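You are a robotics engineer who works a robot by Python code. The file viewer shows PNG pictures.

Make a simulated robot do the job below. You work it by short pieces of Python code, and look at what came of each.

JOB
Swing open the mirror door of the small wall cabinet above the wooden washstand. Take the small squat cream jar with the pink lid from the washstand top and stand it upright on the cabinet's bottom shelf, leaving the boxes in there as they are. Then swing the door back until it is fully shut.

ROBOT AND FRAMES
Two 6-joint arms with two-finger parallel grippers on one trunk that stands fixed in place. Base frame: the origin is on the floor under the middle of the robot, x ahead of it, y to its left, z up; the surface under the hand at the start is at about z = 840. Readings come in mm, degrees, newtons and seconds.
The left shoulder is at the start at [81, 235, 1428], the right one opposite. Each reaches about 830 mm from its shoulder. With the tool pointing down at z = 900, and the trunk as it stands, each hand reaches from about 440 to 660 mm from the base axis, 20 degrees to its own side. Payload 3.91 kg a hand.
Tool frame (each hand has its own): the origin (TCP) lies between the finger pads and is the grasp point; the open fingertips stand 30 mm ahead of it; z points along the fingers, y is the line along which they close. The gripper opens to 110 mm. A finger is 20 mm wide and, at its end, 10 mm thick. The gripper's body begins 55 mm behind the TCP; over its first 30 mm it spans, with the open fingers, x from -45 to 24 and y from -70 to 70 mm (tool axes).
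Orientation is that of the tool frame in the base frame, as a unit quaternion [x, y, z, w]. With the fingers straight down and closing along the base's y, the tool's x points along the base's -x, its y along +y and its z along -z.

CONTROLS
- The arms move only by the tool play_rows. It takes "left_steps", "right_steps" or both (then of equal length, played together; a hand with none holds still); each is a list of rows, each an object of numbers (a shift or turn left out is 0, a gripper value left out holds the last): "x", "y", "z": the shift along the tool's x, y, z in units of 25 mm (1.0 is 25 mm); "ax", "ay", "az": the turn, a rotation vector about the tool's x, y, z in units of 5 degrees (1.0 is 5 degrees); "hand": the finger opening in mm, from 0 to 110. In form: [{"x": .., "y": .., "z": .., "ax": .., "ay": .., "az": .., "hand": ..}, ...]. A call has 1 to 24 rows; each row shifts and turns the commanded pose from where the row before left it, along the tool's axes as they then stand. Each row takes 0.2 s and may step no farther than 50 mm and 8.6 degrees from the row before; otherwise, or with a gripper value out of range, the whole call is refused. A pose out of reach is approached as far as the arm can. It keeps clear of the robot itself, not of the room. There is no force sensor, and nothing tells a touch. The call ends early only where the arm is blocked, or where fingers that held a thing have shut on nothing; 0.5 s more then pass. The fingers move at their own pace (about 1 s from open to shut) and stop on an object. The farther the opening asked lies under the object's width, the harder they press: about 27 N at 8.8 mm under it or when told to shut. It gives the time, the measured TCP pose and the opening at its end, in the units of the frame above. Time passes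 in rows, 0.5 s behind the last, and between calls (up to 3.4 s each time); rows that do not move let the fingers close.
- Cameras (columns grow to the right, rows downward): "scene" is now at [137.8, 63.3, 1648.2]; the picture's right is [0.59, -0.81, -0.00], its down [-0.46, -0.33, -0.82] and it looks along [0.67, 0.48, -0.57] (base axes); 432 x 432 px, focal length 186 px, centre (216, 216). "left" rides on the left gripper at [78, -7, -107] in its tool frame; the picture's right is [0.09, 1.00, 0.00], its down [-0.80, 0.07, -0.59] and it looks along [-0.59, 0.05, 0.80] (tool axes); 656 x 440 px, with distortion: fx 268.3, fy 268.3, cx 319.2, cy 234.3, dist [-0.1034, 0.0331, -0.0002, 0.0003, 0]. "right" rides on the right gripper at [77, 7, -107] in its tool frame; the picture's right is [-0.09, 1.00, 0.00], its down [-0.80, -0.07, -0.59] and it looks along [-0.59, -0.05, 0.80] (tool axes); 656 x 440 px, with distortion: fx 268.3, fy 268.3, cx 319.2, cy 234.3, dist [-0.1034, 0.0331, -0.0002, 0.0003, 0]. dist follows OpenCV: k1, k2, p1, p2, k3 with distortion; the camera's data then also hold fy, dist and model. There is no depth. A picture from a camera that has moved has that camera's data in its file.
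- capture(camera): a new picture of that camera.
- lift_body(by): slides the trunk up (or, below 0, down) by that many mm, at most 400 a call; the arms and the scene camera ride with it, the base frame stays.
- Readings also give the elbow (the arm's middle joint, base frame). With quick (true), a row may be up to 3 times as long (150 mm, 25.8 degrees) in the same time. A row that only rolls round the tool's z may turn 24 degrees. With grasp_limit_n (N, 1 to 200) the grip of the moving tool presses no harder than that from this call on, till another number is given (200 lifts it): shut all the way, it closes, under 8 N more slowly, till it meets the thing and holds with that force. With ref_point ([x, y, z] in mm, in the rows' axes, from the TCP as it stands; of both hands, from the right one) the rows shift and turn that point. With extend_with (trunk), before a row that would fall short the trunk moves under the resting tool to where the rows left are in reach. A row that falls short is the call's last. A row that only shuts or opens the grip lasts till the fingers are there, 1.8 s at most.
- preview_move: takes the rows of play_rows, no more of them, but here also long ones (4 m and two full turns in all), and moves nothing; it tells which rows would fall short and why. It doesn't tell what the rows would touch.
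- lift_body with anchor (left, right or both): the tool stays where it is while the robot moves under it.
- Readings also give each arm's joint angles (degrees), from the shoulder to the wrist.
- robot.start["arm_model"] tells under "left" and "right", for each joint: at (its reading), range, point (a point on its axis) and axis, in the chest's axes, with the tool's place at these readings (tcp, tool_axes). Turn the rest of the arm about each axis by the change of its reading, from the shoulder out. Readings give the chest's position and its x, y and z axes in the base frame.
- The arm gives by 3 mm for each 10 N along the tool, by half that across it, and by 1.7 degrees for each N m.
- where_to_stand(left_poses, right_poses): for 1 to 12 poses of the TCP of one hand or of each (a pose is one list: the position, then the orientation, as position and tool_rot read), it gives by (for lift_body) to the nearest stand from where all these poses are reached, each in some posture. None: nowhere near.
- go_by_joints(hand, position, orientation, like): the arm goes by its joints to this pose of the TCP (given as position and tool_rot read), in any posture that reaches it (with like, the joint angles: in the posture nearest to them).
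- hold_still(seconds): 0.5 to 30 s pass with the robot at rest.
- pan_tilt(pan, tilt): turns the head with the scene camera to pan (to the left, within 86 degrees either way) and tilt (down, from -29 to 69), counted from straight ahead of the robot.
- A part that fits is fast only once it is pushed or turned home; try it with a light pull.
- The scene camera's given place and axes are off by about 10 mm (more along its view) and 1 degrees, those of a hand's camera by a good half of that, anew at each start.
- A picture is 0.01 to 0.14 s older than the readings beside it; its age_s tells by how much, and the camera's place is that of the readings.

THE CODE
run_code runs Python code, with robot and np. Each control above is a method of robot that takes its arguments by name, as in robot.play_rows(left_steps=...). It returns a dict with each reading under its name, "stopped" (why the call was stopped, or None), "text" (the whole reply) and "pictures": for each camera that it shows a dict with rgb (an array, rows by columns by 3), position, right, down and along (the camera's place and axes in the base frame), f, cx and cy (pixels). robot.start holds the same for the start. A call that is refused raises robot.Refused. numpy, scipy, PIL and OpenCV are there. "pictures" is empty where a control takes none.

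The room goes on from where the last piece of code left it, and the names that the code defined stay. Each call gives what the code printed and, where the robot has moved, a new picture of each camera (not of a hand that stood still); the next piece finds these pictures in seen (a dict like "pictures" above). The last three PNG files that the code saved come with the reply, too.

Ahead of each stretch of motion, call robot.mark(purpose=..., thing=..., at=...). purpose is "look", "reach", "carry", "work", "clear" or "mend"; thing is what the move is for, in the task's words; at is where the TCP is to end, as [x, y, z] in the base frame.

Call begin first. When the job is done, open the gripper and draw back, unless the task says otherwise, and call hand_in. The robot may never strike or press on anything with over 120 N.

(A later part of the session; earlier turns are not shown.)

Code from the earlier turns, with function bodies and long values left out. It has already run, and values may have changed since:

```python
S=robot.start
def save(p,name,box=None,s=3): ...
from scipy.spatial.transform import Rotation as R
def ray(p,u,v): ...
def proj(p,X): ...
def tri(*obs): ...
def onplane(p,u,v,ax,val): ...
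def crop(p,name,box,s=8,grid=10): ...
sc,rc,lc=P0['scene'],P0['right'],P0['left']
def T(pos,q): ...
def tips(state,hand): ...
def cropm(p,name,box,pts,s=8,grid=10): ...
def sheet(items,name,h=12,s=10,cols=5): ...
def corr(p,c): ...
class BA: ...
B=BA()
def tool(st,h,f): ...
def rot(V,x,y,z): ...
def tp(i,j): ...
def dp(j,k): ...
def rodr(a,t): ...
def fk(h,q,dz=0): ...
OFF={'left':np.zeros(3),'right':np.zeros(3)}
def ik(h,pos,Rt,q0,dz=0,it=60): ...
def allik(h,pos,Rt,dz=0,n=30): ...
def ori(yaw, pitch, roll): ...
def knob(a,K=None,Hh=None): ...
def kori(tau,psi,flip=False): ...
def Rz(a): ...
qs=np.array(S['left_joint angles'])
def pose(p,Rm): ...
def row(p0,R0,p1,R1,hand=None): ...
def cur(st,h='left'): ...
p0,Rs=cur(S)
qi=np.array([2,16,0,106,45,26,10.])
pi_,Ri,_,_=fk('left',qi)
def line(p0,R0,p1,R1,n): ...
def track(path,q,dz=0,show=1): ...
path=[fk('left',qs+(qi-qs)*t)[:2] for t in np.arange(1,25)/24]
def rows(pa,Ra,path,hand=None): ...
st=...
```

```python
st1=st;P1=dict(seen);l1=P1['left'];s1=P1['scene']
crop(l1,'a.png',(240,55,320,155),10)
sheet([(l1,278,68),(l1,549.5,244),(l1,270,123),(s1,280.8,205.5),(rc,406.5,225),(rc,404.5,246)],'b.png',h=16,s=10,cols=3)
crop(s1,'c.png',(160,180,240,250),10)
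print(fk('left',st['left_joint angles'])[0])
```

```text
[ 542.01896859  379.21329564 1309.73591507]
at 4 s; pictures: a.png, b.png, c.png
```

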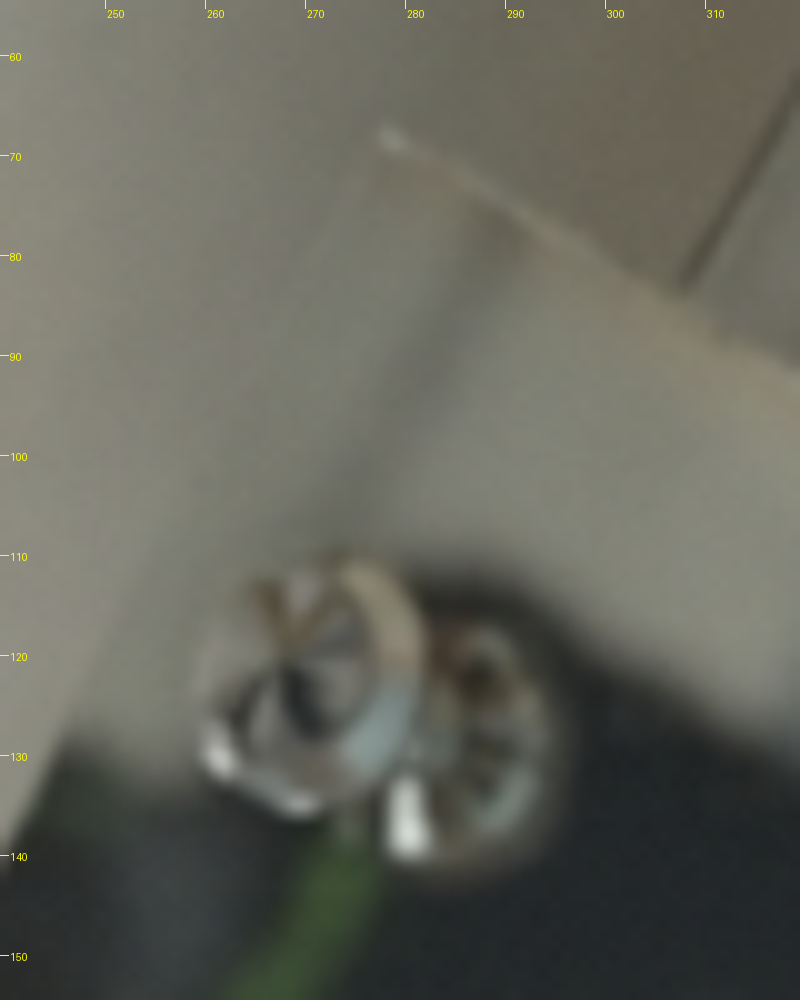

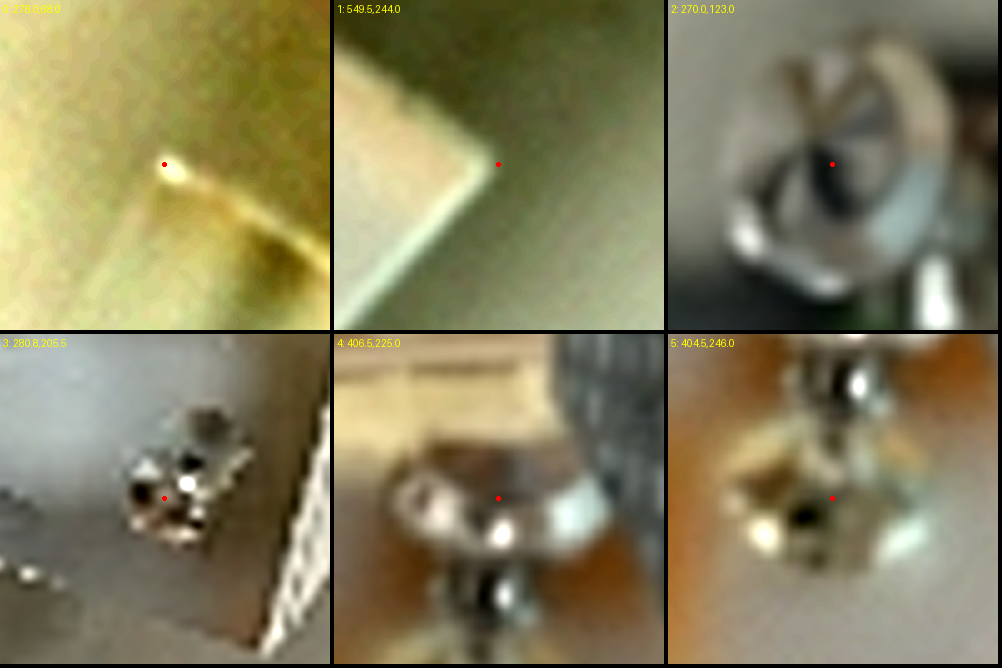

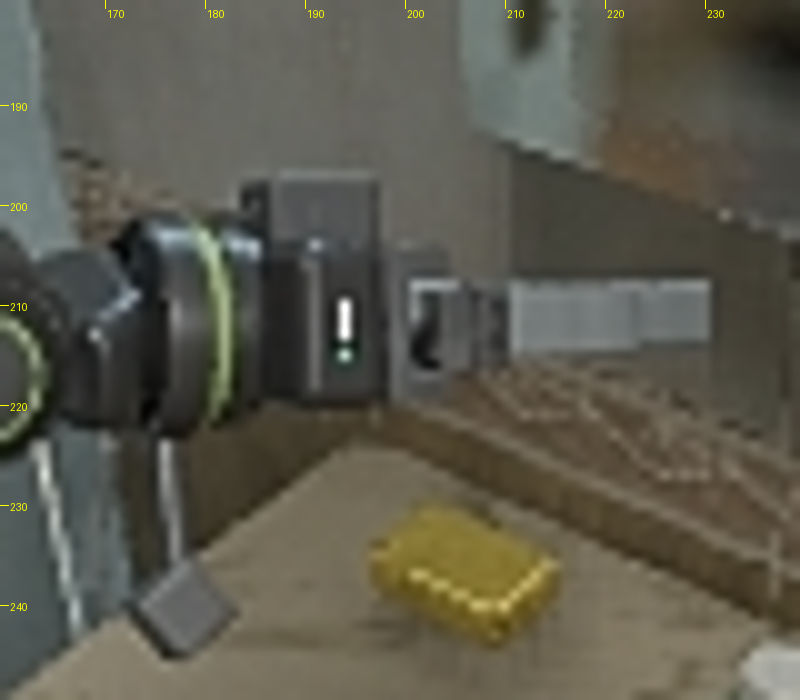

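```python
B.ob('left',l1,dp(0,0),277.5,66.8,.7,'BR');B.ob('left',l1,dp(1,0),549.5,243.7,.7,'BL');B.ob('left',l1,'knob',270.3,123.2,.6)
B.ob('scene',s1,'knob',280.7,205.6,.6)
B.ob('scene',s1,tool(st1,'left',lambda V:np.array([0,-(V['tip'][1]+9),V['tip'][2]])),230.5,210.5,.7,'tipS1')
def refl(V): k=V['knob'].copy();k[0]=2*V['door'][0]-k[0];return k
B.ob('left',l1,refl,283.5,128.5,1.5,'refl');B.ob('right',rc,refl,404,245.8,1,'refl')
V=B.solve()
p1,R1=cur(st1)
for flip in(False,True):
    RK=kori(50,45,flip);print(flip,np.degrees(R.from_matrix(R1.T@RK).magnitude()))
    track(line(p1,R1,V['knob']-95*RK[:,2],RK,24),np.array(st1['left_joint angles']),show=2)
```

```text
scene [ 0.2   2.65 -3.66 -0.2  -0.52  0.12] +- [2.4 2.5 2.4 0.2 0.2 0.1]
left [ -0.33   2.68 -11.19  -0.18  -0.09   0.3 ] +- [0.5 0.9 1.4 0.2 0.2 0.1]
right [ -4.68  -1.05 -11.41   0.63   0.29  -0.3 ] +- [0.3 1.  1.4 0.2 0.1 0.1]
tip [ 9.66 56.23 30.54] +- [0.2 0.5 1.2]
screw [ 24.15  25.06  45.66 -64.23] +- [2.3 1.  1.7 2.3]
zt 837.31 +- 5.6
yaw 0.03 +- 0.2
top [491.31 915.78 -62.43 821.23] +- [2.7 4.9 2.3 5.2]
door [ 766.05  172.74  587.9  1221.27 1777.36] +- [1.4 1.  1.9 1.  2.6]
wall 919.32 +- 9.6
jar [695.27 468.04 886.21] +- [3.3 2.6 5.7]
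cap [ 705.1   357.65 1029.3 ] +- [2.6 1.6 4. ]
cup [665.63 239.49 931.29] +- [2.8 1.3 4.8]
knob [ 745.73  215.94 1289.36] +- [1.3 0.7 1.1]
soap [819.32 649.84 869.24] +- [ 7.3  7.3 11. ]
False 168.57739348557158
0 [ 550.  373. 1307.] [  6.  67.   0. 117.  68. -32.  26.] w [ 386.  449. 1363.] e [ 126.  559. 1293.] 
2 [ 562.  355. 1301.] [ 13.  58.   0. 121.  49. -51.  27.] w [ 393.  405. 1372.] e [ 161.  530. 1248.] 
4 [ 574.  337. 1295.] [ 19.  45.   0. 124.  33. -69.  18.] w [ 402.  358. 1374.] e [ 203.  479. 1200.] 
6 [ 585.  318. 1289.] [ 23.  31.   0. 124.  16. -81.   2.] w [ 414.  310. 1370.] e [ 239.  407. 1159.] 
8 [ 597.  300. 1283.] [ 25.  16.   0. 123.  -4. -84. -15.] w [ 427.  262. 1358.] e [ 256.  326. 1131.] 
10 [ 609.  282. 1277.] [ 26.   4.   0. 119. -23. -78. -30.] w [ 442.  217. 1340.] e [ 256.  251. 1119.] 
12 [ 620.  264. 1271.] [ 25.  -6.   0. 113. -40. -68. -39.] w [ 458.  176. 1316.] e [ 247.  193. 1117.] 
14 [ 632.  246. 1265.] [ 25. -12.   0. 105. -58. -57. -40.] w [ 476.  139. 1287.] e [ 239.  156. 1120.] 
16 [ 644.  228. 1259.] [ 25. -15.   0.  96. -78. -50. -34.] w [ 495.  109. 1254.] e [ 236.  136. 1125.] 
18 [ 655.  210. 1253.] [ 26. -16.   0.  86. -98. -48. -25.] w [ 515.   87. 1219.] e [ 241.  130. 1129.] 
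20 [ 667.  192. 1247.] [  29.  -16.    0.   75. -116.  -51.  -18.] w [ 534.   71. 1184.] e [ 254.  131. 1135.] 
22 [ 679.  174. 1241.] [  32.  -14.    0.   64. -131.  -57.  -14.] w [ 553.   63. 1151.] e [ 272.  137. 1144.] 
23 [ 685.  164. 1238.] [  34.  -13.    0.   57. -136.  -61.  -13.] w [ 563.   62. 1135.] e [ 283.  140. 1150.] 
True 81.49727671001791
0 [ 550.  373. 1307.] [  4.  66.   0. 116.  72. -25.  26.] w [ 383.  454. 1345.] e [ 118.  556. 1284.] 
2 [ 562.  355. 1301.] [  6.  56.   0. 118.  52. -28.  38.] w [ 386.  423. 1324.] e [ 130.  526. 1232.] 
4 [ 574.  337. 1295.] [  7.  45.   0. 119.  36. -30.  44.] w [ 391.  390. 1302.] e [ 143.  485. 1184.] 
6 [ 585.  318. 1289.] [  9.  35.   0. 118.  23. -30.  46.] w [ 399.  356. 1281.] e [ 155.  434. 1144.] 
8 [ 597.  300. 1283.] [ 10.  24.   0. 117.  10. -28.  48.] w [ 410.  322. 1260.] e [ 164.  378. 1114.] 
10 [ 609.  282. 1277.] [ 11.  15.   0. 113.  -4. -23.  52.] w [ 422.  286. 1240.] e [ 172.  323. 1097.] 
12 [ 620.  264. 1271.] [ 12.   7.   0. 109. -25. -18.  65.] w [ 438.  251. 1220.] e [ 179.  274. 1089.] 
14 [ 632.  246. 1265.] [ 14.  -0.   0. 103. -63. -14.  96.] w [ 456.  216. 1202.] e [ 188.  232. 1090.] 
16 [ 644.  228. 1259.] [  16.   -5.    0.   96. -103.  -18.  133.] w [ 476.  180. 1184.] e [ 199.  199. 1096.] 
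18 [ 655.  210. 1253.] [  20.   -9.    0.   87. -124.  -28.  151.] w [ 498.  145. 1168.] e [ 216.  175. 1105.] 
20 [ 667.  192. 1247.] [  24.  -12.    0.   77. -133.  -40.  160.] w [ 522.  111. 1154.] e [ 238.  158. 1119.] 
22 [ 679.  174. 1241.] [  30.  -13.    0.   65. -136.  -53.  165.] w [ 549.   78. 1141.] e [ 266.  145. 1138.] 
23 [ 685.  164. 1238.] [  34.  -13.    0.   57. -136.  -61.  167.] w [ 563.   61. 1135.] e [ 283.  140. 1150.]
at 4 s; pictures: none, as the robot has not moved
```

```python
K0=V['knob'].copy();H=np.array([776.,584.])
OFF['left']=OFF['left']+p1-fk('left',st1['left_joint angles'])[0]
print(np.degrees(R.from_matrix(fk('left',st1['left_joint angles'])[1].T@R1).as_rotvec()))
RK=kori(50,45,True);q1=np.array(st1['left_joint angles'])
ppre=K0-95*RK[:,2];qpre,e=ik('left',ppre,RK,[34,-13,0,57,44,61,-13]);print(qpre,e)
def ikpos(pos,q0,dz=0):
    q=np.array(q0,float)
    for _ in range(50):
        p,Rm,pts,axs=fk('left',q,dz);e=pos-p
        if np.linalg.norm(e)<.02:break
        J=np.array([np.cross(axs[i],p-pts[i]) for i in(0,1,3)]).T
        d=np.degrees(J.T@np.linalg.solve(J@J.T+25*np.eye(3),e));q[[0,1,3]]+=d*min(1,20/np.abs(d).max())
    return q,Rm,np.linalg.norm(e)
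def swing(a0,a1,n,R0,d=20): return [(knob(a)-d*(Rz(-a)@R0)[:,2],Rz(-a)@R0) for a in np.linspace(a0,a1,n+1)[1:]]
path=[];q=q1.copy()
for t in np.arange(1,15)/14:
    q[4:]=q1[4:]+(qpre[4:]-q1[4:])*t
    p=p1+(ppre-p1)*t;q,Rm,e=ikpos(p,q);path.append((p,Rm));print(p.round(),q.round(),Rm[:,2].round(2))
rw=rows(p1,R1,path);print([round(5*np.linalg.norm([r['ax'],r['ay'],r['az']]),1) for r in rw])
print(robot.preview_move(left_steps=rows(p1,R1,path+[(K0-20*RK[:,2],RK)]+swing(0,80,8,RK)))['text'])
RN=kori(50,45)
print(robot.preview_move(left_steps=rows(p1,R1,line(p1,R1,ppre,RN,8)+[(K0-20*RK[:,2],RN)]+swing(0,80,8,RN)))['text'])
```

```text
[ 0.00599432  0.21538587 -0.24343539]
[ 33.85092113 -13.68225812   0.          57.93419616  43.17621088
  60.74282672 -13.11164173] 0.00017546818744238786
[ 555.  366. 1305.] [  3.  60.   0. 114.  80. -18.  17.] [ 0.89 -0.46 -0.06]
[ 565.  351. 1299.] [  3.  49.   0. 113.  77. -12.  14.] [ 0.91 -0.4   0.12]
[ 575.  335. 1294.] [  5.  37.   0. 112.  74.  -6.  12.] [ 0.91 -0.3   0.28]
[ 585.  320. 1289.] [  6.  26.   0. 110.  71.   0.  10.] [ 0.9  -0.17  0.4 ]
[ 595.  304. 1284.] [  8.  17.   0. 107.  69.   6.   7.] [ 0.88 -0.03  0.47]
[ 605.  289. 1279.] [ 10.   8.   0. 104.  66.  12.   5.] [0.86 0.11 0.5 ]
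[ 615.  273. 1274.] [ 12.   2.   0. 100.  63.  18.   3.] [0.84 0.22 0.5 ]
[ 625.  258. 1269.] [15. -4.  0. 96. 60. 24.  1.] [0.81 0.32 0.49]
[ 635.  242. 1264.] [17. -7.  0. 92. 57. 30. -2.] [0.78 0.4  0.48]
[ 645.  227. 1258.] [ 20. -10.   0.  86.  54.  36.  -4.] [0.75 0.46 0.48]
[ 655.  211. 1253.] [ 23. -12.   0.  80.  52.  43.  -6.] [0.72 0.5  0.48]
[ 665.  196. 1248.] [ 27. -13.   0.  74.  49.  49.  -9.] [0.69 0.53 0.49]
[ 675.  180. 1243.] [ 30. -14.   0.  66.  46.  55. -11.] [0.67 0.54 0.51]
[ 685.  164. 1238.] [ 34. -14.   0.  58.  43.  61. -13.] [0.64 0.54 0.54]
[np.float64(11.4), np.float64(12.1), np.float64(12.1), np.float64(11.4), np.float64(10.0), np.float64(8.5), np.float64(7.0), np.float64(5.9), np.float64(5.2), np.float64(5.0), np.float64(5.2), np.float64(5.6), np.float64(6.0), np.float64(6.6)]
left hand would fall short: row 5 (row 5: the arm can't take that pose from this posture; short by 19.0 mm and 10.0 degrees; another posture of the arm reaches the last pose; with extend_with the robot looks for a place from which the rows are in reach)
left hand would fall short: row 6, 7, 8, 9, 10, 11, 12, 13, 14, 15 (row 6: the arm would meet the robot's body; short by 33.0 mm and 21.0 degrees; another posture of the arm reaches the last pose; with extend_with the robot looks for a place from which the rows are in reach)
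at 4 s; pictures: scene
```

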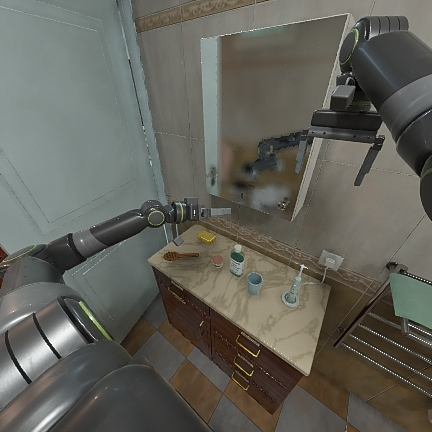

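```python
RK=kori(49,54,True)
ppre=K0-90*RK[:,2];qpre,e=ik('left',ppre,RK,[34,-13,0,57,44,61,-13]);print(qpre.round(),e)
def jpath(pa,qa,pb,qb,ts,dz=0,w=lambda t:t):
    path=[];q=np.array(qa,float);qq=[]
    for t in ts:
        q[4:]=qa[4:]+(qb[4:]-qa[4:])*w(t)
        p=pa+(pb-pa)*t;q,Rm,e=ikpos(p,q,dz);path.append((p,Rm));qq.append(q.copy())
    return path,np.array(qq)
def mx(rw): return round(max(25*np.linalg.norm([r['x'],r['y'],r['z']]) for r in rw),1),round(max(5*np.linalg.norm([r['ax'],r['ay'],r['az']]) for r in rw),1)
for n,g in((18,1.15),(19,1.15),(20,1.1),(21,1.1),(22,1.0),(24,1.0)):
    path,qq=jpath(p1,q1,ppre,qpre,(np.arange(1,n+1)/n)**g);rw=rows(p1,R1,path)
    print(n,mx(rw),qq[3:10,5].round(1),robot.preview_move(left_steps=rw)['text'])
track(swing(0,80,10,RK),qpre);
```

```text
[ 32. -11.   0.  58.  36.  58. -12.] 0.005483535447904242
18 (np.float64(16.6), np.float64(8.2)) [-9.6 -5.4 -1.   3.5  8.1 12.8 17.6] left hand would fall short: row 7, 8 (row 7: the arm can't take that pose from this posture; short by 13.0 mm and 7.0 degrees; another posture of the arm reaches the last pose; with extend_with the robot looks for a place from which the rows are in reach)
19 (np.float64(15.7), np.float64(7.7)) [-10.5  -6.5  -2.4   1.8   6.2  10.6  15. ] left hand would fall short: row 7, 8 (row 7: the arm can't take that pose from this posture; short by 9.0 mm and 5.0 degrees; another posture of the arm reaches the last pose; with extend_with the robot looks for a place from which the rows are in reach)
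20 (np.float64(14.3), np.float64(7.5)) [-10.2  -6.3  -2.4   1.7   5.8   9.9  14.1] left hand would fall short: row 7, 8 (row 7: the arm can't take that pose from this posture; short by 8.0 mm and 5.0 degrees; another posture of the arm reaches the last pose; with extend_with the robot looks for a place from which the rows are in reach)
21 (np.float64(13.6), np.float64(7.2)) [-10.9  -7.3  -3.5   0.3   4.2   8.1  12.1] left hand would fall short: row 7, 8 (row 7: the arm can't take that pose from this posture; short by 4.0 mm and 2.0 degrees; another posture of the arm reaches the last pose; with extend_with the robot looks for a place from which the rows are in reach)
22 (np.float64(11.9), np.float64(7.3)) [-9.3 -5.5 -1.8  1.9  5.7  9.4 13.1] left hand would fall short: row 7, 8 (row 7: the arm can't take that pose from this posture; short by 9.0 mm and 5.0 degrees; another posture of the arm reaches the last pose; with extend_with the robot looks for a place from which the rows are in reach)
24 (np.float64(10.9), np.float64(6.7)) [-10.5  -7.1  -3.7  -0.3   3.2   6.6  10. ] left hand would fall short: row 8, 9 (row 8: the arm can't take that pose from this posture; short by 8.0 mm and 4.0 degrees; another posture of the arm reaches the last pose; with extend_with the robot looks for a place from which the rows are in reach)
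0 [ 681.  217. 1277.] [ 27.  -6.   0.  75.  40.  40. -11.] w [ 545.  151. 1161.] e [ 260.  193. 1123.] 
1 [ 630.  234. 1277.] [17. -4.  0. 91. 35. 29. -1.] w [ 487.  187. 1161.] e [ 205.  209. 1096.] 
2 [ 583.  257. 1277.] [  8.   1.   0. 102.  29.  21.  14.] w [ 435.  231. 1161.] e [ 155.  241. 1081.] 
3 [ 539.  287. 1277.] [  1.   9.   0. 110.  24.  18.  31.] w [ 389.  282. 1161.] e [ 110.  295. 1080.] 
4 [ 500.  323. 1277.] [ -6.  21.   0. 113.  25.  22.  45.] w [ 351.  339. 1161.] e [  68.  366. 1099.] 
5 [ 467.  364. 1277.] [-12.  35.   0. 113.  28.  31.  56.] w [ 321.  400. 1161.] e [  33.  439. 1141.] 
6 [ 439.  409. 1277.] [-17.  48.   0. 108.  31.  44.  67.] w [ 300.  465. 1161.] e [  13.  496. 1196.] 
7 [ 418.  458. 1277.] [-20.  57.   0.  99.  30.  58.  79.] w [ 288.  533. 1161.] e [   9.  531. 1244.] 
8 [ 404.  509. 1277.] [-19.  62.   0.  87.  27.  72.  93.] w [ 285.  601. 1161.] e [  21.  547. 1268.] 
9 [ 397.  561. 1277.] [-13.  63.   0.  70.  21.  86. 108.] w [ 293.  669. 1161.] e [  49.  552. 1269.]
at 4 s; pictures: scene
```

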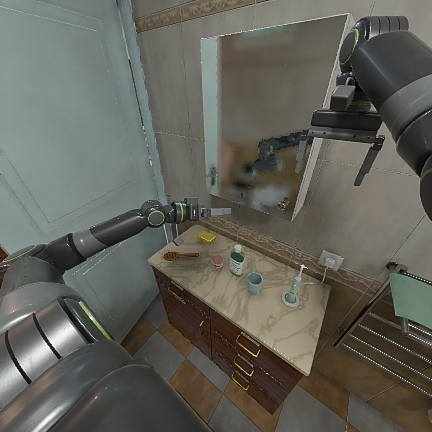

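```python
robot.mark(purpose='reach',thing='knob of the mirror door',at=[float(x) for x in K0-20*RK[:,2]])
path,qq=jpath(p1,q1,ppre,qpre,np.arange(1,21)/20)
for i in(14,12,10,8):
    q=qq[i];p,Rm=path[i];pq=pose(p,Rm)
    tc=np.array([fk('left',q1+(q-q1)*t)[0] for t in np.linspace(0,1,21)])
    print(q.round(),p.round(),'max x',tc[:,0].max().round(),'min z',tc[:,2].min().round())
    try:
        st=robot.go_by_joints(hand='left',position=pq[:3],orientation=pq[3:],like=[float(x) for x in q]);print(st['text']);break
    except robot.Refused as e: print('refused',e)
```

```text
[21. -8.  0. 83. 48. 37. -4.] [ 651.  227. 1253.] max x 652.0 min z 1253.0
refused it found no way there; nothing moved
[17. -5.  0. 91. 53. 29. -1.] [ 637.  248. 1261.] max x 637.0 min z 1261.0
refused it found no way there; nothing moved
[14.  0.  0. 97. 57. 21.  2.] [ 623.  269. 1268.] max x 623.0 min z 1268.0
refused it found no way there; nothing moved
[ 10.   8.   0. 103.  62.  13.   5.] [ 608.  289. 1276.] max x 608.0 min z 1276.0
refused it found no way there; nothing moved
at 4 s; pictures: scene
```

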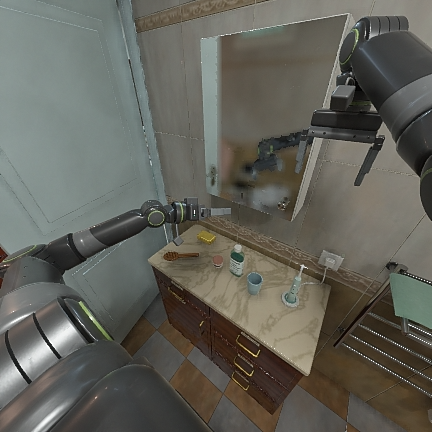

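```python
def pv(pa,Ra,path,**k):
    t=robot.preview_move(left_steps=rows(pa,Ra,path),**k)['text']
    return t.replace('; with extend_with the robot looks for a place from which the rows are in reach','').replace('left hand would fall short','SHORT').replace('; another posture of the arm reaches the last pose','; other posture ok')
for n in(1,2,3,4,5,6,8,10,12):
    path,qq=jpath(p1,q1,ppre,qpre,(np.arange(1,n+1)/n))
    print(n,qq[:6,5].round(1),pv(p1,R1,path+[(K0-20*RK[:,2],RK)]+swing(0,80,8,RK)))
RN=kori(49,54);qn=qpre.copy();qn[4]-=180;qn[5]*=-1
path,qq=jpath(p1,q1,ppre,qn,(np.arange(1,15)/14))
print(qq.round());print(pv(p1,R1,path+[(K0-20*RK[:,2],RN)]+swing(0,80,8,RN)))
```

```text
1 [57.9] SHORT: row 2, 3, 4, 5, 6, 7, 8, 9, 10 (row 2: joint 5, 6 at its end (1 is at the shoulder); short by 61.0 mm and 140.0 degrees; other posture ok)
2 [16.9 57.9] SHORT: row 1, 2, 5, 6, 7, 8, 9, 10, 11 (row 1: joint 6 at its end (1 is at the shoulder); short by 10.0 mm and 5.0 degrees; other posture ok)
3 [ 3.2 30.5 57.9] SHORT: row 1, 2, 3, 6, 7, 8, 9, 10, 11, 12 (row 1: the arm can't take that pose from this posture; short by 9.0 mm and 5.0 degrees; other posture ok)
4 [-3.7 16.9 37.4 57.9] SHORT: row 2 (row 2: the arm can't take that pose from this posture; short by 52.0 mm and 22.0 degrees; other posture ok)
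5 [-7.8  8.6 25.1 41.5 57.9] SHORT: row 2 (row 2: the arm can't take that pose from this posture; short by 25.0 mm and 14.0 degrees; other posture ok)
6 [-10.5   3.2  16.9  30.5  44.2  57.9] every row is in reach
8 [-13.9  -3.7   6.6  16.9  27.1  37.4] every row is in reach
10 [-16.   -7.8   0.4   8.6  16.9  25.1] SHORT: row 3 (row 3: the arm can't take that pose from this posture; short by 4.0 mm and 2.0 degrees; other posture ok)
12 [-17.4 -10.5  -3.7   3.2  10.   16.9] SHORT: row 4 (row 4: the arm can't take that pose from this posture; short by 10.0 mm and 6.0 degrees; other posture ok)
[[   5.   63.    0.  117.   66.  -27.   17.]
 [   6.   55.    0.  118.   50.  -29.   14.]
 [   8.   45.    0.  119.   34.  -31.   12.]
 [   9.   34.    0.  120.   18.  -34.   10.]
 [  10.   22.    0.  120.    2.  -36.    8.]
 [  13.   11.    0.  118.  -14.  -39.    6.]
 [  15.    2.    0.  115.  -31.  -41.    3.]
 [  18.   -6.    0.  110.  -47.  -43.    1.]
 [  21.  -11.    0.  104.  -63.  -46.   -1.]
 [  24.  -14.    0.   96.  -79.  -48.   -3.]
 [  27.  -16.    0.   87.  -95.  -51.   -5.]
 [  29.  -15.    0.   77. -111.  -53.   -8.]
 [  31.  -14.    0.   67. -127.  -56.  -10.]
 [  32.  -11.    0.   58. -144.  -58.  -12.]]
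SHORT: row 10, 11, 12, 13, 14, 15, 16, 17, 18, 19, 20 (row 10: the arm would meet the robot's body; short by 17.0 mm and 14.0 degrees; other posture ok)
at 4 s; pictures: scene
```

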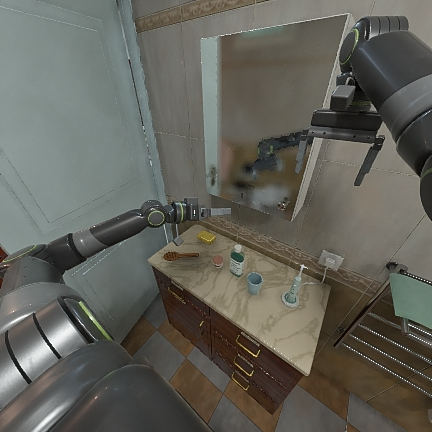

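```python
def subdiv(pa,Ra,path,mm=45,deg=8.3):
    out=[]
    for p,Rm in path:
        n=int(np.ceil(max(np.linalg.norm(p-pa)/mm,np.degrees(R.from_matrix(Ra.T@Rm).magnitude())/deg,1e-3)))
        out+=line(pa,Ra,p,Rm,n);pa,Ra=p,Rm
    return out
import time
for n in(6,7,8,9):
  for deg in(8.5,6):
    path,qq=jpath(p1,q1,ppre,qpre,(np.arange(1,n+1)/n));ps=subdiv(p1,R1,path,deg=deg)[:21]
    t=time.time();print(n,deg,len(ps),pv(p1,R1,ps+swing(0,80,3,RK)),round(time.time()-t,1))
    print(track(ps,q1,show=0)[3:11,4:6].round(1).T)
```

```text
6 8.5 16 every row is in reach 0.2
[[ 74.9  61.8  40.5  66.8  69.6  64.5  59.5  55.4]
 [-10.5  -6.7  -2.4   3.2   6.9  11.5  16.9  23. ]]
6 6 21 every row is in reach 0.2
[[  72.3   74.9   67.2   58.9   47.4  -13.6 -106.3 -109.4]
 [ -13.4  -10.5   -8.3   -5.9   -3.3   -0.9   -3.1   -6.9]]
7 8.5 17 every row is in reach 0.2
[[67.6 60.9 67.5 80.3 70.2 62.8 60.1 56.2]
 [-9.  -5.2 -0.7  2.6  6.5 11.  16.2 22.7]]
7 6 21 every row is in reach 0.2
[[ 76.   69.6  64.   59.8  67.5  80.3  70.2  62.8]
 [-12.5  -9.9  -7.2  -4.1  -0.7   2.6   6.5  11. ]]
8 8.5 18 every row is in reach 0.2
[[ 70.8  67.1  70.8 100.5  65.4  63.8  59.5  56.6]
 [-10.8  -7.4  -3.7   1.1   6.6  11.2  16.9  21.6]]
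8 6 21 every row is in reach 0.3
[[ 76.7  72.2  68.5  66.8  70.8  30.4  78.1  65.4]
 [-13.9 -11.6  -9.2  -6.5  -3.7  -0.9   2.8   6.6]]
9 8.5 18 every row is in reach 0.2
[[ 72.9  70.1  72.1  52.5  67.   67.3  62.1  59.8]
 [-12.2  -9.2  -6.   -1.9   3.2   7.3  12.3  16.5]]
9 6 21 every row is in reach 0.2
[[ 72.9  70.1  72.1  61.8  26.3  66.8  68.6  65.7]
 [-12.2  -9.2  -6.   -3.3  -0.3   3.2   5.8   8.9]]
at 4 s; pictures: scene
```

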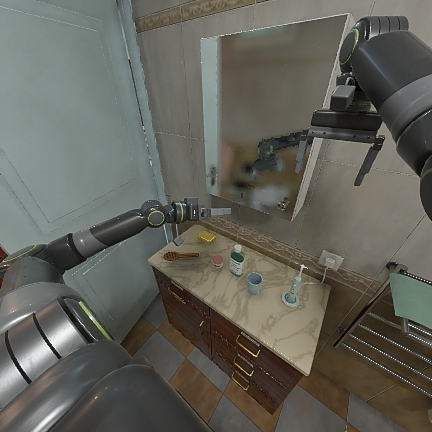

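```python
C={k:V[k].copy() for k in('scene','left','right')}
def cc(p,cam): return corr(p,C[cam])
print('brush top',tri((cc(sc,'scene'),302,264.5),(cc(rc,'right'),316.7,165)))
print('brush base',onplane(cc(rc,'right'),317.5,133,2,850),onplane(cc(sc,'scene'),290,299,2,850))
path,qq=jpath(p1,q1,ppre,qpre,(np.arange(1,10)/9));ps=subdiv(p1,R1,path,deg=8.5)
for p,Rm in ps[-5:]+[(K0-20*RK[:,2],RK)]+swing(0,20,2,RK): print(p.round(),'cam',(p+Rm@[82,-7,-117]).round(),'wrist',(p+Rm@[0,0,-190]).round())
crop(s1,'a.png',(270,245,345,320),10);crop(rc,'b.png',(290,110,345,180),10)
```

```text
brush top (array([ 721.8,   80.1, 1079. ]), [1.7, 1.7])
brush base [715.5  79.1 850. ] [719.   77.3 850. ]
[ 655.  222. 1251.] cam [ 622.  113. 1164.] wrist [ 516.  140. 1151.]
[ 663.  210. 1247.] cam [ 635.  105. 1154.] wrist [ 528.  126. 1144.]
[ 671.  199. 1243.] cam [ 648.   97. 1145.] wrist [ 539.  112. 1137.]
[ 679.  187. 1239.] cam [ 660.   92. 1134.] wrist [ 551.  102. 1127.]
[ 687.  176. 1234.] cam [ 672.   87. 1124.] wrist [ 562.   92. 1118.]
[ 733.  207. 1277.] cam [ 718.  118. 1166.] wrist [ 608.  123. 1161.]
[ 668.  220. 1277.] cam [ 638.  135. 1166.] wrist [ 530.  159. 1161.]
[ 606.  245. 1277.] cam [ 562.  166. 1166.] wrist [ 460.  208. 1161.]
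at 4 s; pictures: a.png, b.png
```

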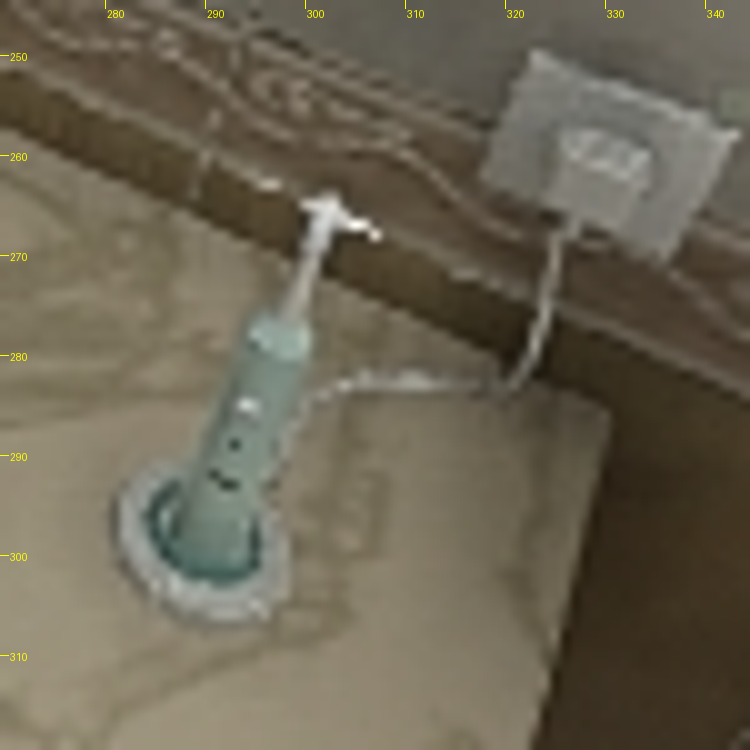

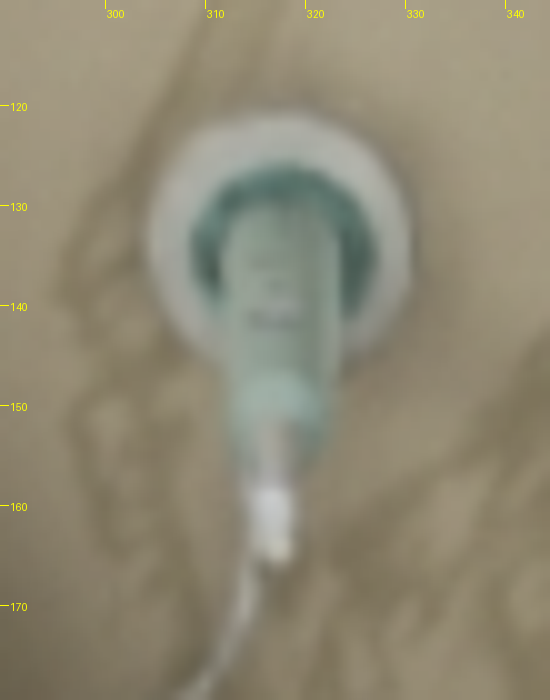

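```python
def show(st):
    print('t',st['time'],'stopped',st['stopped'],'L',st['left_position'],st['left_tool_rot'],'w',st['left_width'],'q',st['left_joint angles'],'elbow',st['left_elbow'],'R',st['right_position'],'chest',st['chest position'])
def play(path,hand=None,frm=None,**k):
    global st,CMD
    pa,Ra=frm if frm is not None else CMD
    rw=rows(pa,Ra,path,hand)
    st=robot.play_rows(left_steps=rw,**k);CMD=(np.array(path[-1][0]),path[-1][1]);show(st)
    p,Rm=cur(st);print('err',(p-CMD[0]).round(1),np.degrees(R.from_matrix(Rm@CMD[1].T).as_rotvec()).round(2))
    if st['stopped']: print(st['text'])
    return st
CMD=(p1,R1)
robot.mark(purpose='reach',thing='knob of the mirror door',at=[float(x) for x in K0-20*RK[:,2]])
play(ps[:13],hand=list(np.linspace(106,62,13)));
```

```text
t 7.2 stopped None L [641.8, 243.3, 1260.4] [-0.355, 0.341, -0.314, 0.812] w 61.8 q [17.9, -5.2, 0.0, 89.1, 51.4, 30.8, -0.9] elbow [206.7, 197.9, 1100.7] R [596.1, 97.4, 1509.8] chest [6.4, 0.2, 1427.2]
err [ 2.5 -1.3  0.9] [ 0.06 -0.21 -0.16]
at 7 s; pictures: scene, left
```

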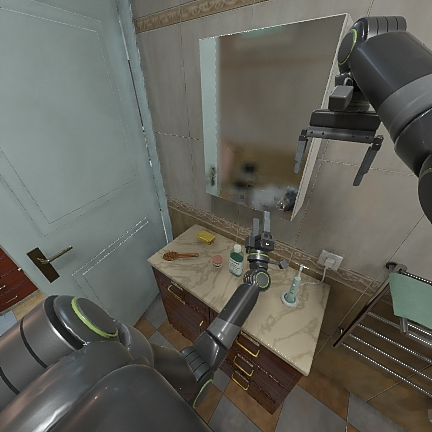

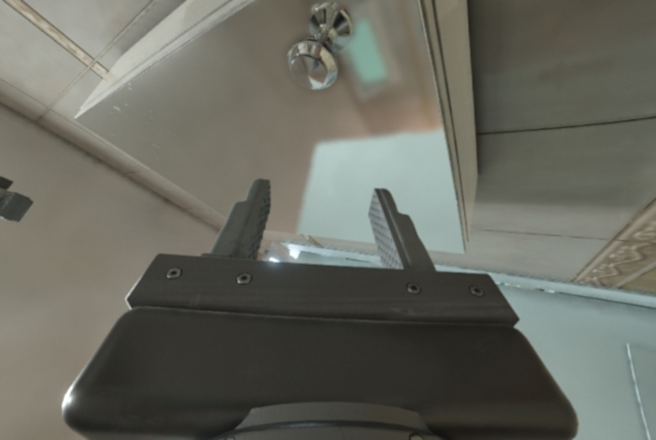

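```python
st2=st;l2=seen['left'];s2=seen['scene'];r2=robot.capture(camera='right')['pictures']['right']
crop(l2,'a.png',(270,0,370,105),9)
sheet([(l2,269.5,180.5),(l2,270.5,207),(l2,375,188),(l2,368.5,214),(l2,74,118.5),(l2,465,253),(l2,478,175),(l2,226,236)],'b.png',h=15,cols=4)
save(r2,'c.png',s=2)
print(proj(cc(l2,'left'),K0),[proj(cc(l2,'left'),dp(j,k)(V)) for j in(0,1) for k in(0,1)])
```

```text
[311.84601799  67.25947036] [array([404.25560118, -97.56491468]), array([ 73.54133714, 121.40337349]), array([465.52105993, 255.00058962]), array([241.36103466, 228.02380959])]
at 7 s; pictures: a.png, b.png, c.png
```

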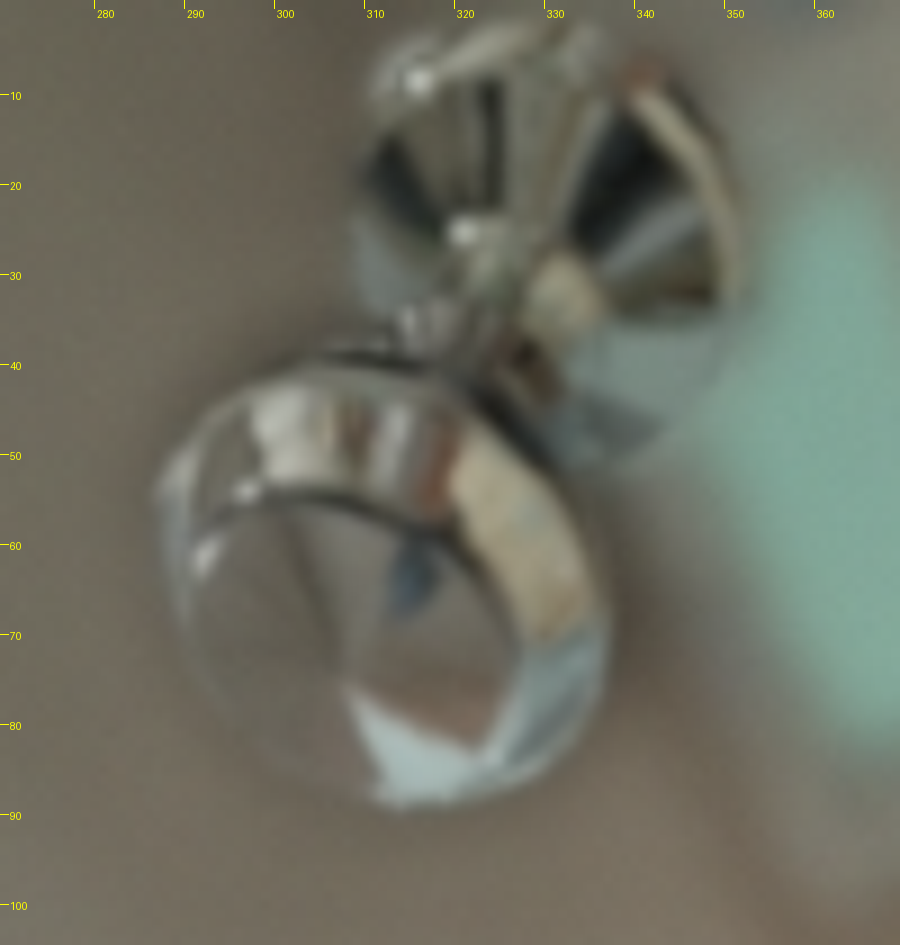

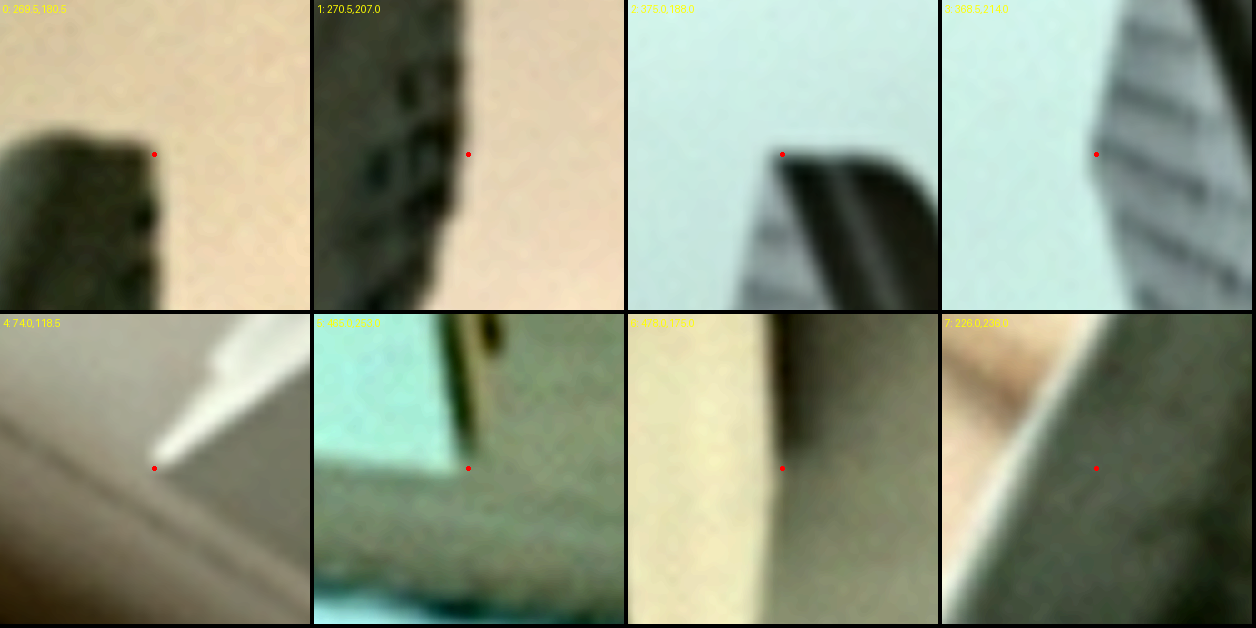

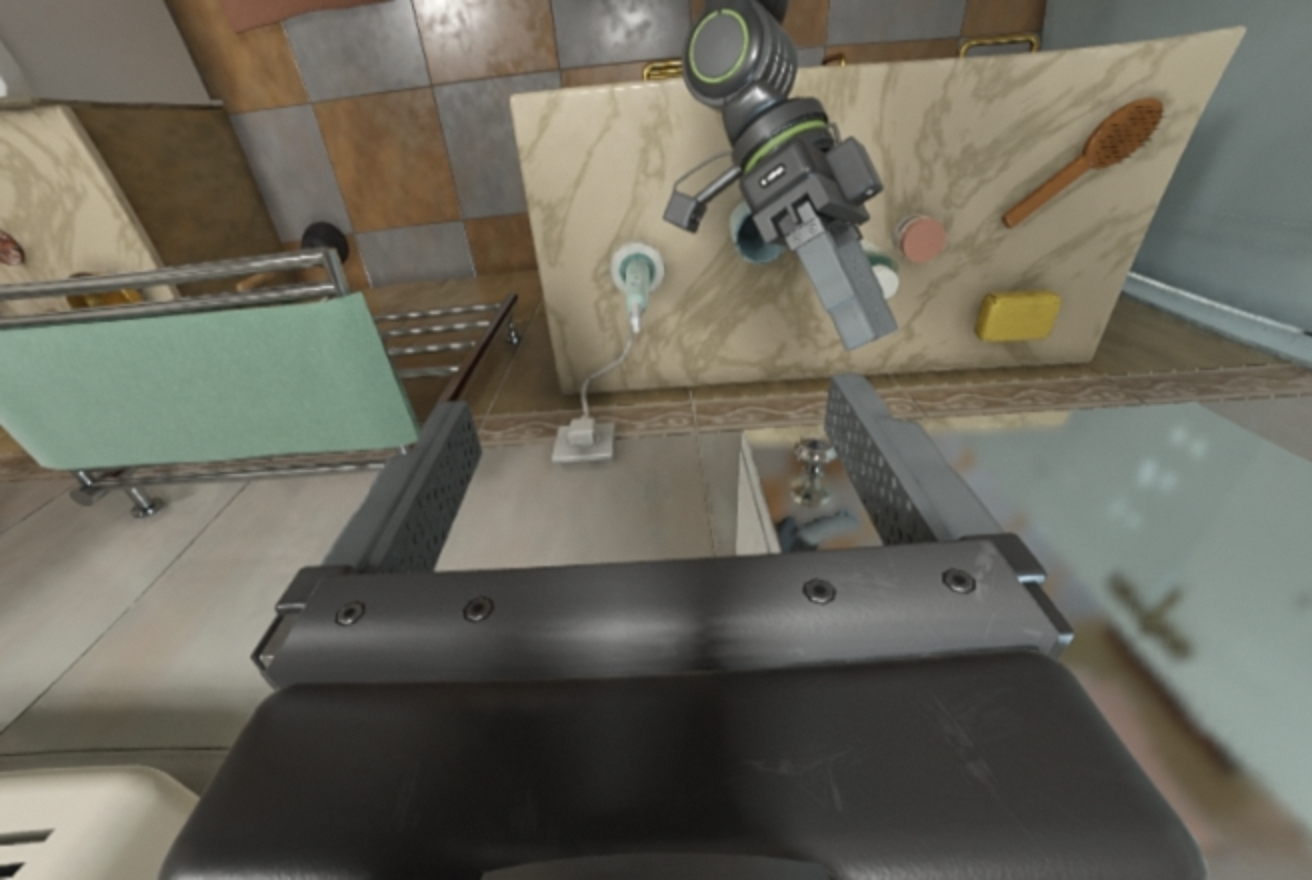

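```python
for (sx,sy),(u,v) in zip([(1,-1),(-1,-1),(1,1),(-1,1)],[(269.2,179.4),(270,206.7),(373.8,187.5),(367.8,213.7)]):
    B.ob('left',l2,tool(st2,'left',lambda V,sx=sx,sy=sy:(V['tip']-[0,(109.9-61.8)/2,0])*[sx,sy,1]),u,v,0.6,'tip2')
B.ob('left',l2,'knob',312.3,63.8,.8);B.ob('left',l2,refl,330,27,2,'refl')
B.ob('left',l2,dp(0,1),73.7,119,1,'TR');B.ob('left',l2,dp(1,0),465,254,1,'BL')
B.ob('left',l2,lambda V:rot(V,V['wall'],V['door'][2],V['door'][3]),478,175.5,1.5,'wallBL')
for sx,u,v in((1,424.7,175),(-1,448.3,164.5)):
    B.ob('right',r2,tool(st2,'left',lambda V,sx=sx:np.array([sx*V['tip'][0],-(V['tip'][1]-24+4),V['tip'][2]])),u,v,1.5,'tipR')
V=B.solve();C={k:V[k].copy() for k in('scene','left','right')}
crop(l2,'a.png',(410,100,500,280),6);crop(l2,'b.png',(60,0,260,130),6)
```

```text
scene [-0.35  3.07 -3.11 -0.11 -0.41  0.09] +- [2.3 2.4 2.3 0.2 0.2 0.1]
left [ -1.03   3.28 -10.77  -0.29  -0.09   0.26] +- [0.4 0.8 1.  0.2 0.1 0.1]
right [ -4.25  -0.81 -11.1    0.55   0.22  -0.27] +- [0.3 0.8 1.  0.2 0.1 0.1]
tip [ 9.7  56.02 30.2 ] +- [0.2 0.3 0.9]
screw [ 18.91  27.    49.18 -60.23] +- [1.8 0.8 1.4 1.7]
zt 837.54 +- 5.0
yaw 0.02 +- 0.1
top [493.36 917.77 -62.98 820.1 ] +- [2.1 4.3 2.2 4.8]
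door [ 766.92  172.32  588.04 1222.35 1778.02] +- [0.8 0.9 1.6 0.9 2.3]
wall 920.52 +- 3.4
jar [697.05 467.3  887.02] +- [2.7 2.2 4.9]
cap [ 706.41  356.99 1030.38] +- [2.2 1.4 3.3]
cup [667.   238.94 932.65] +- [2.3 1.2 4.1]
knob [ 746.67  215.44 1290.21] +- [0.8 0.6 0.6]
soap [821.51 649.28 869.56] +- [ 6.9  7.  10.5]
res left tip [229.4 177.2] [ 1.4 -1.7]
res left tip [232.5 204.5] [ 1.4 -1. ]
res left tip [412 191] [ 1.3 -1.2]
res left knob [270.3 123.2] [ 0.2 -1.3]
res left tip2 [269.2 179.4] [-0.6  3. ]
res left tip2 [270.  206.7] [-0.6  3.1]
res left tip2 [373.8 187.5] [-0.8  2.5]
res left tip2 [367.8 213.7] [-0.6  2.7]
res right tipR [448.3 164.5] [-9.8  3.6]
at 7 s; pictures: a.png, b.png
```

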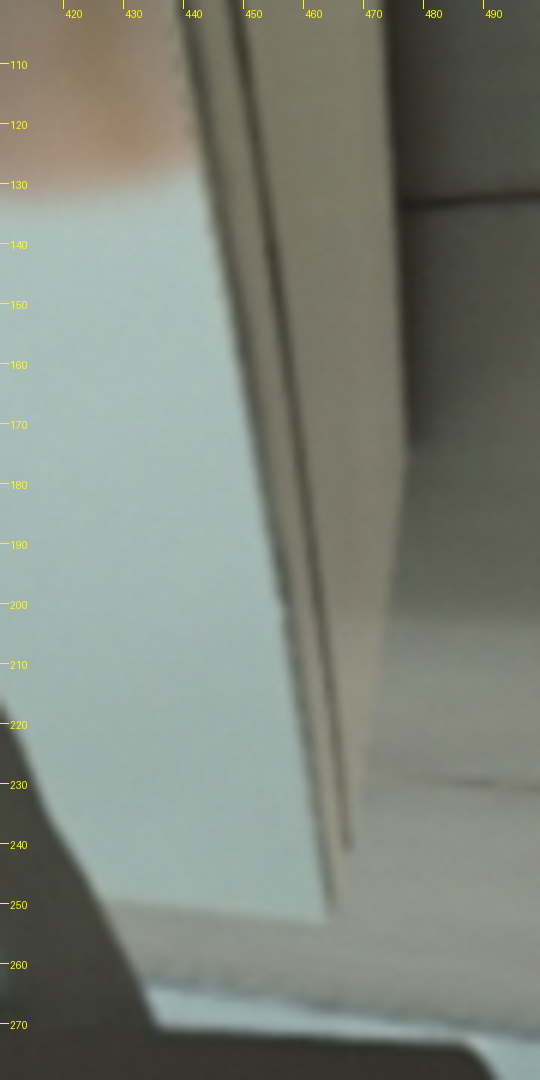

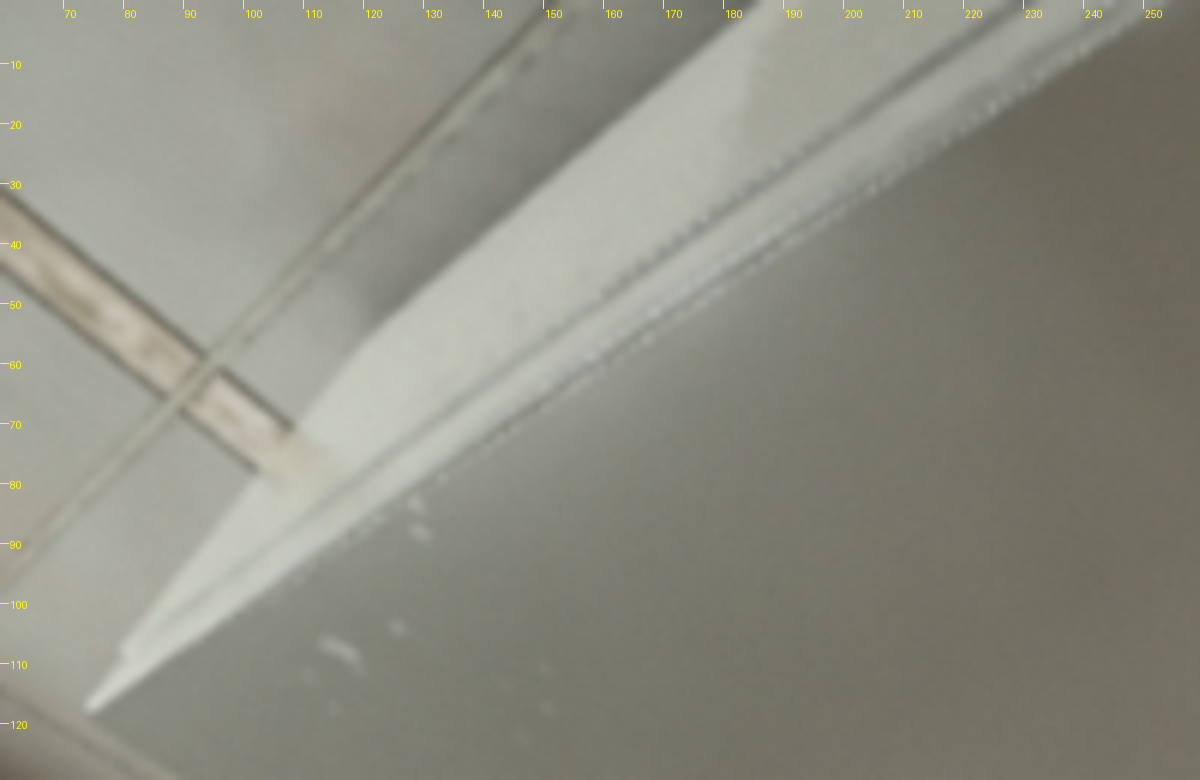

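```python
for s_,p in((S,lc),(st1,l1),(st2,l2)):
    pp,Rm=cur(s_);print((Rm.T@(p['position']-pp)).round(1),(Rm.T@p['along']).round(4),(Rm.T@p['right']).round(4))
for s_,p in((S,rc),(st2,r2)):
    pp,Rm=cur(s_,'right');print((Rm.T@(p['position']-pp)).round(1),(Rm.T@p['along']).round(4),(Rm.T@p['right']).round(4))
L2=cc(l2,'left')
for u,v in((439,100),(441,100),(448.3,100),(474,100),(467.5,241),(465,254)): print(u,v,onplane(L2,u,v,2,1222.3))
for u,v in((254,0),(245,0),(229,0),(187,0),(79.5,108)): print(u,v,onplane(L2,u,v,1,172.3))
```

```text
[  76.8   -7.4 -107.5] [-0.591   0.0522  0.8049] [0.0897 0.996  0.0012]
[  77.4   -6.8 -106.6] [-0.5926  0.0531  0.8037] [8.96e-02 9.96e-01 3.00e-04]
[  79.3   -6.6 -107. ] [-0.5913  0.0536  0.8046] [ 0.0864  0.9962 -0.0028]
[  76.8    7.6 -107.2] [-0.5937 -0.051   0.8031] [-8.540e-02  9.964e-01  1.000e-04]
[  76.6    7.8 -107. ] [-0.5934 -0.051   0.8032] [-8.640e-02  9.962e-01 -5.000e-04]
439 100 [ 764.   276.7 1222.3]
441 100 [ 769.3  281.5 1222.3]
448.3 100 [ 791.7  301.6 1222.3]
474 100 [ 943.6  438.  1222.3]
467.5 241 [ 790.3  589.9 1222.3]
465 254 [ 763.8  581.8 1222.3]
254 0 [ 760.1  172.3 1313.3]
245 0 [ 771.3  172.3 1328.9]
229 0 [ 796.4  172.3 1363.7]
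187 0 [ 933.1  172.3 1553.3]
79.5 108 [ 806.7  172.3 1828.9]
at 7 s; pictures: none, as the robot has not moved
```

```python
K0=V['knob'].copy()
path=subdiv(*CMD,[ps[14],(K0-72*RK[:,2]+[-6,5,0],RK),(K0-50*RK[:,2],RK)],mm=14,deg=4)
print(pv(*CMD,path));play(path,hand=60);
st3=st;l3=seen['left']
```

```text
every row is in reach
t 9.8 stopped None L [714.8, 191.9, 1259.1] [-0.289, 0.331, -0.107, 0.892] w 58.9 q [36.9, -7.2, 0.0, 55.7, 40.3, 56.6, -13.0] elbow [302.1, 172.4, 1160.5] R [596.0, 98.5, 1509.9] chest [6.7, 0.3, 1427.6]
err [ 0.9 -1.4 -0.6] [ 0.11 -0.22  0.19]
at 10 s; pictures: scene, left
```

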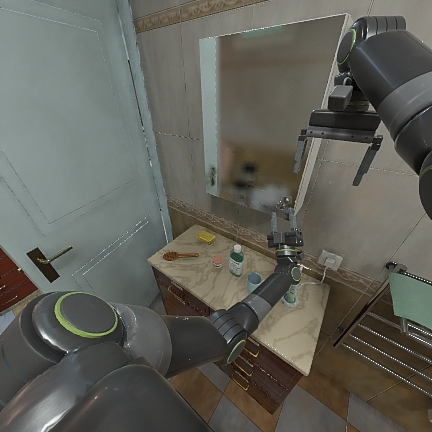

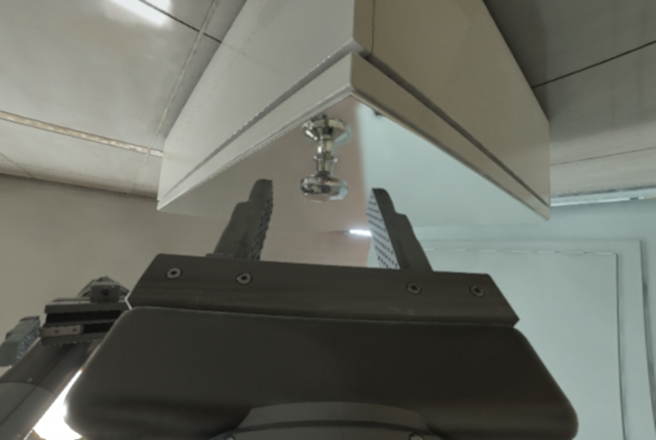

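```python
s3=seen['scene'];r3=robot.capture(camera='right')['pictures']['right']
L3=cc(l3,'left')
cropm(L3,'a.png',(255,30,405,225),[K0,refl(V),dp(0,0)(V)]+tips(st3,'left'),6)
cropm(cc(r3,'right'),'b.png',(320,170,440,270),[K0,refl(V),dp(0,0)(V)]+tips(st3,'left'),8)
cropm(L3,'c.png',(490,100,580,240),[dp(1,0)(V)],7)
pp,Rm=cur(st3);print((Rm.T@(l3['position']-pp)).round(1),Rm.T@(K0-pp))
```

```text
[ -26.4    3.  -141.9] [-1.27706827  0.81393437 50.35026044]
at 10 s; pictures: a.png, b.png, c.png
```

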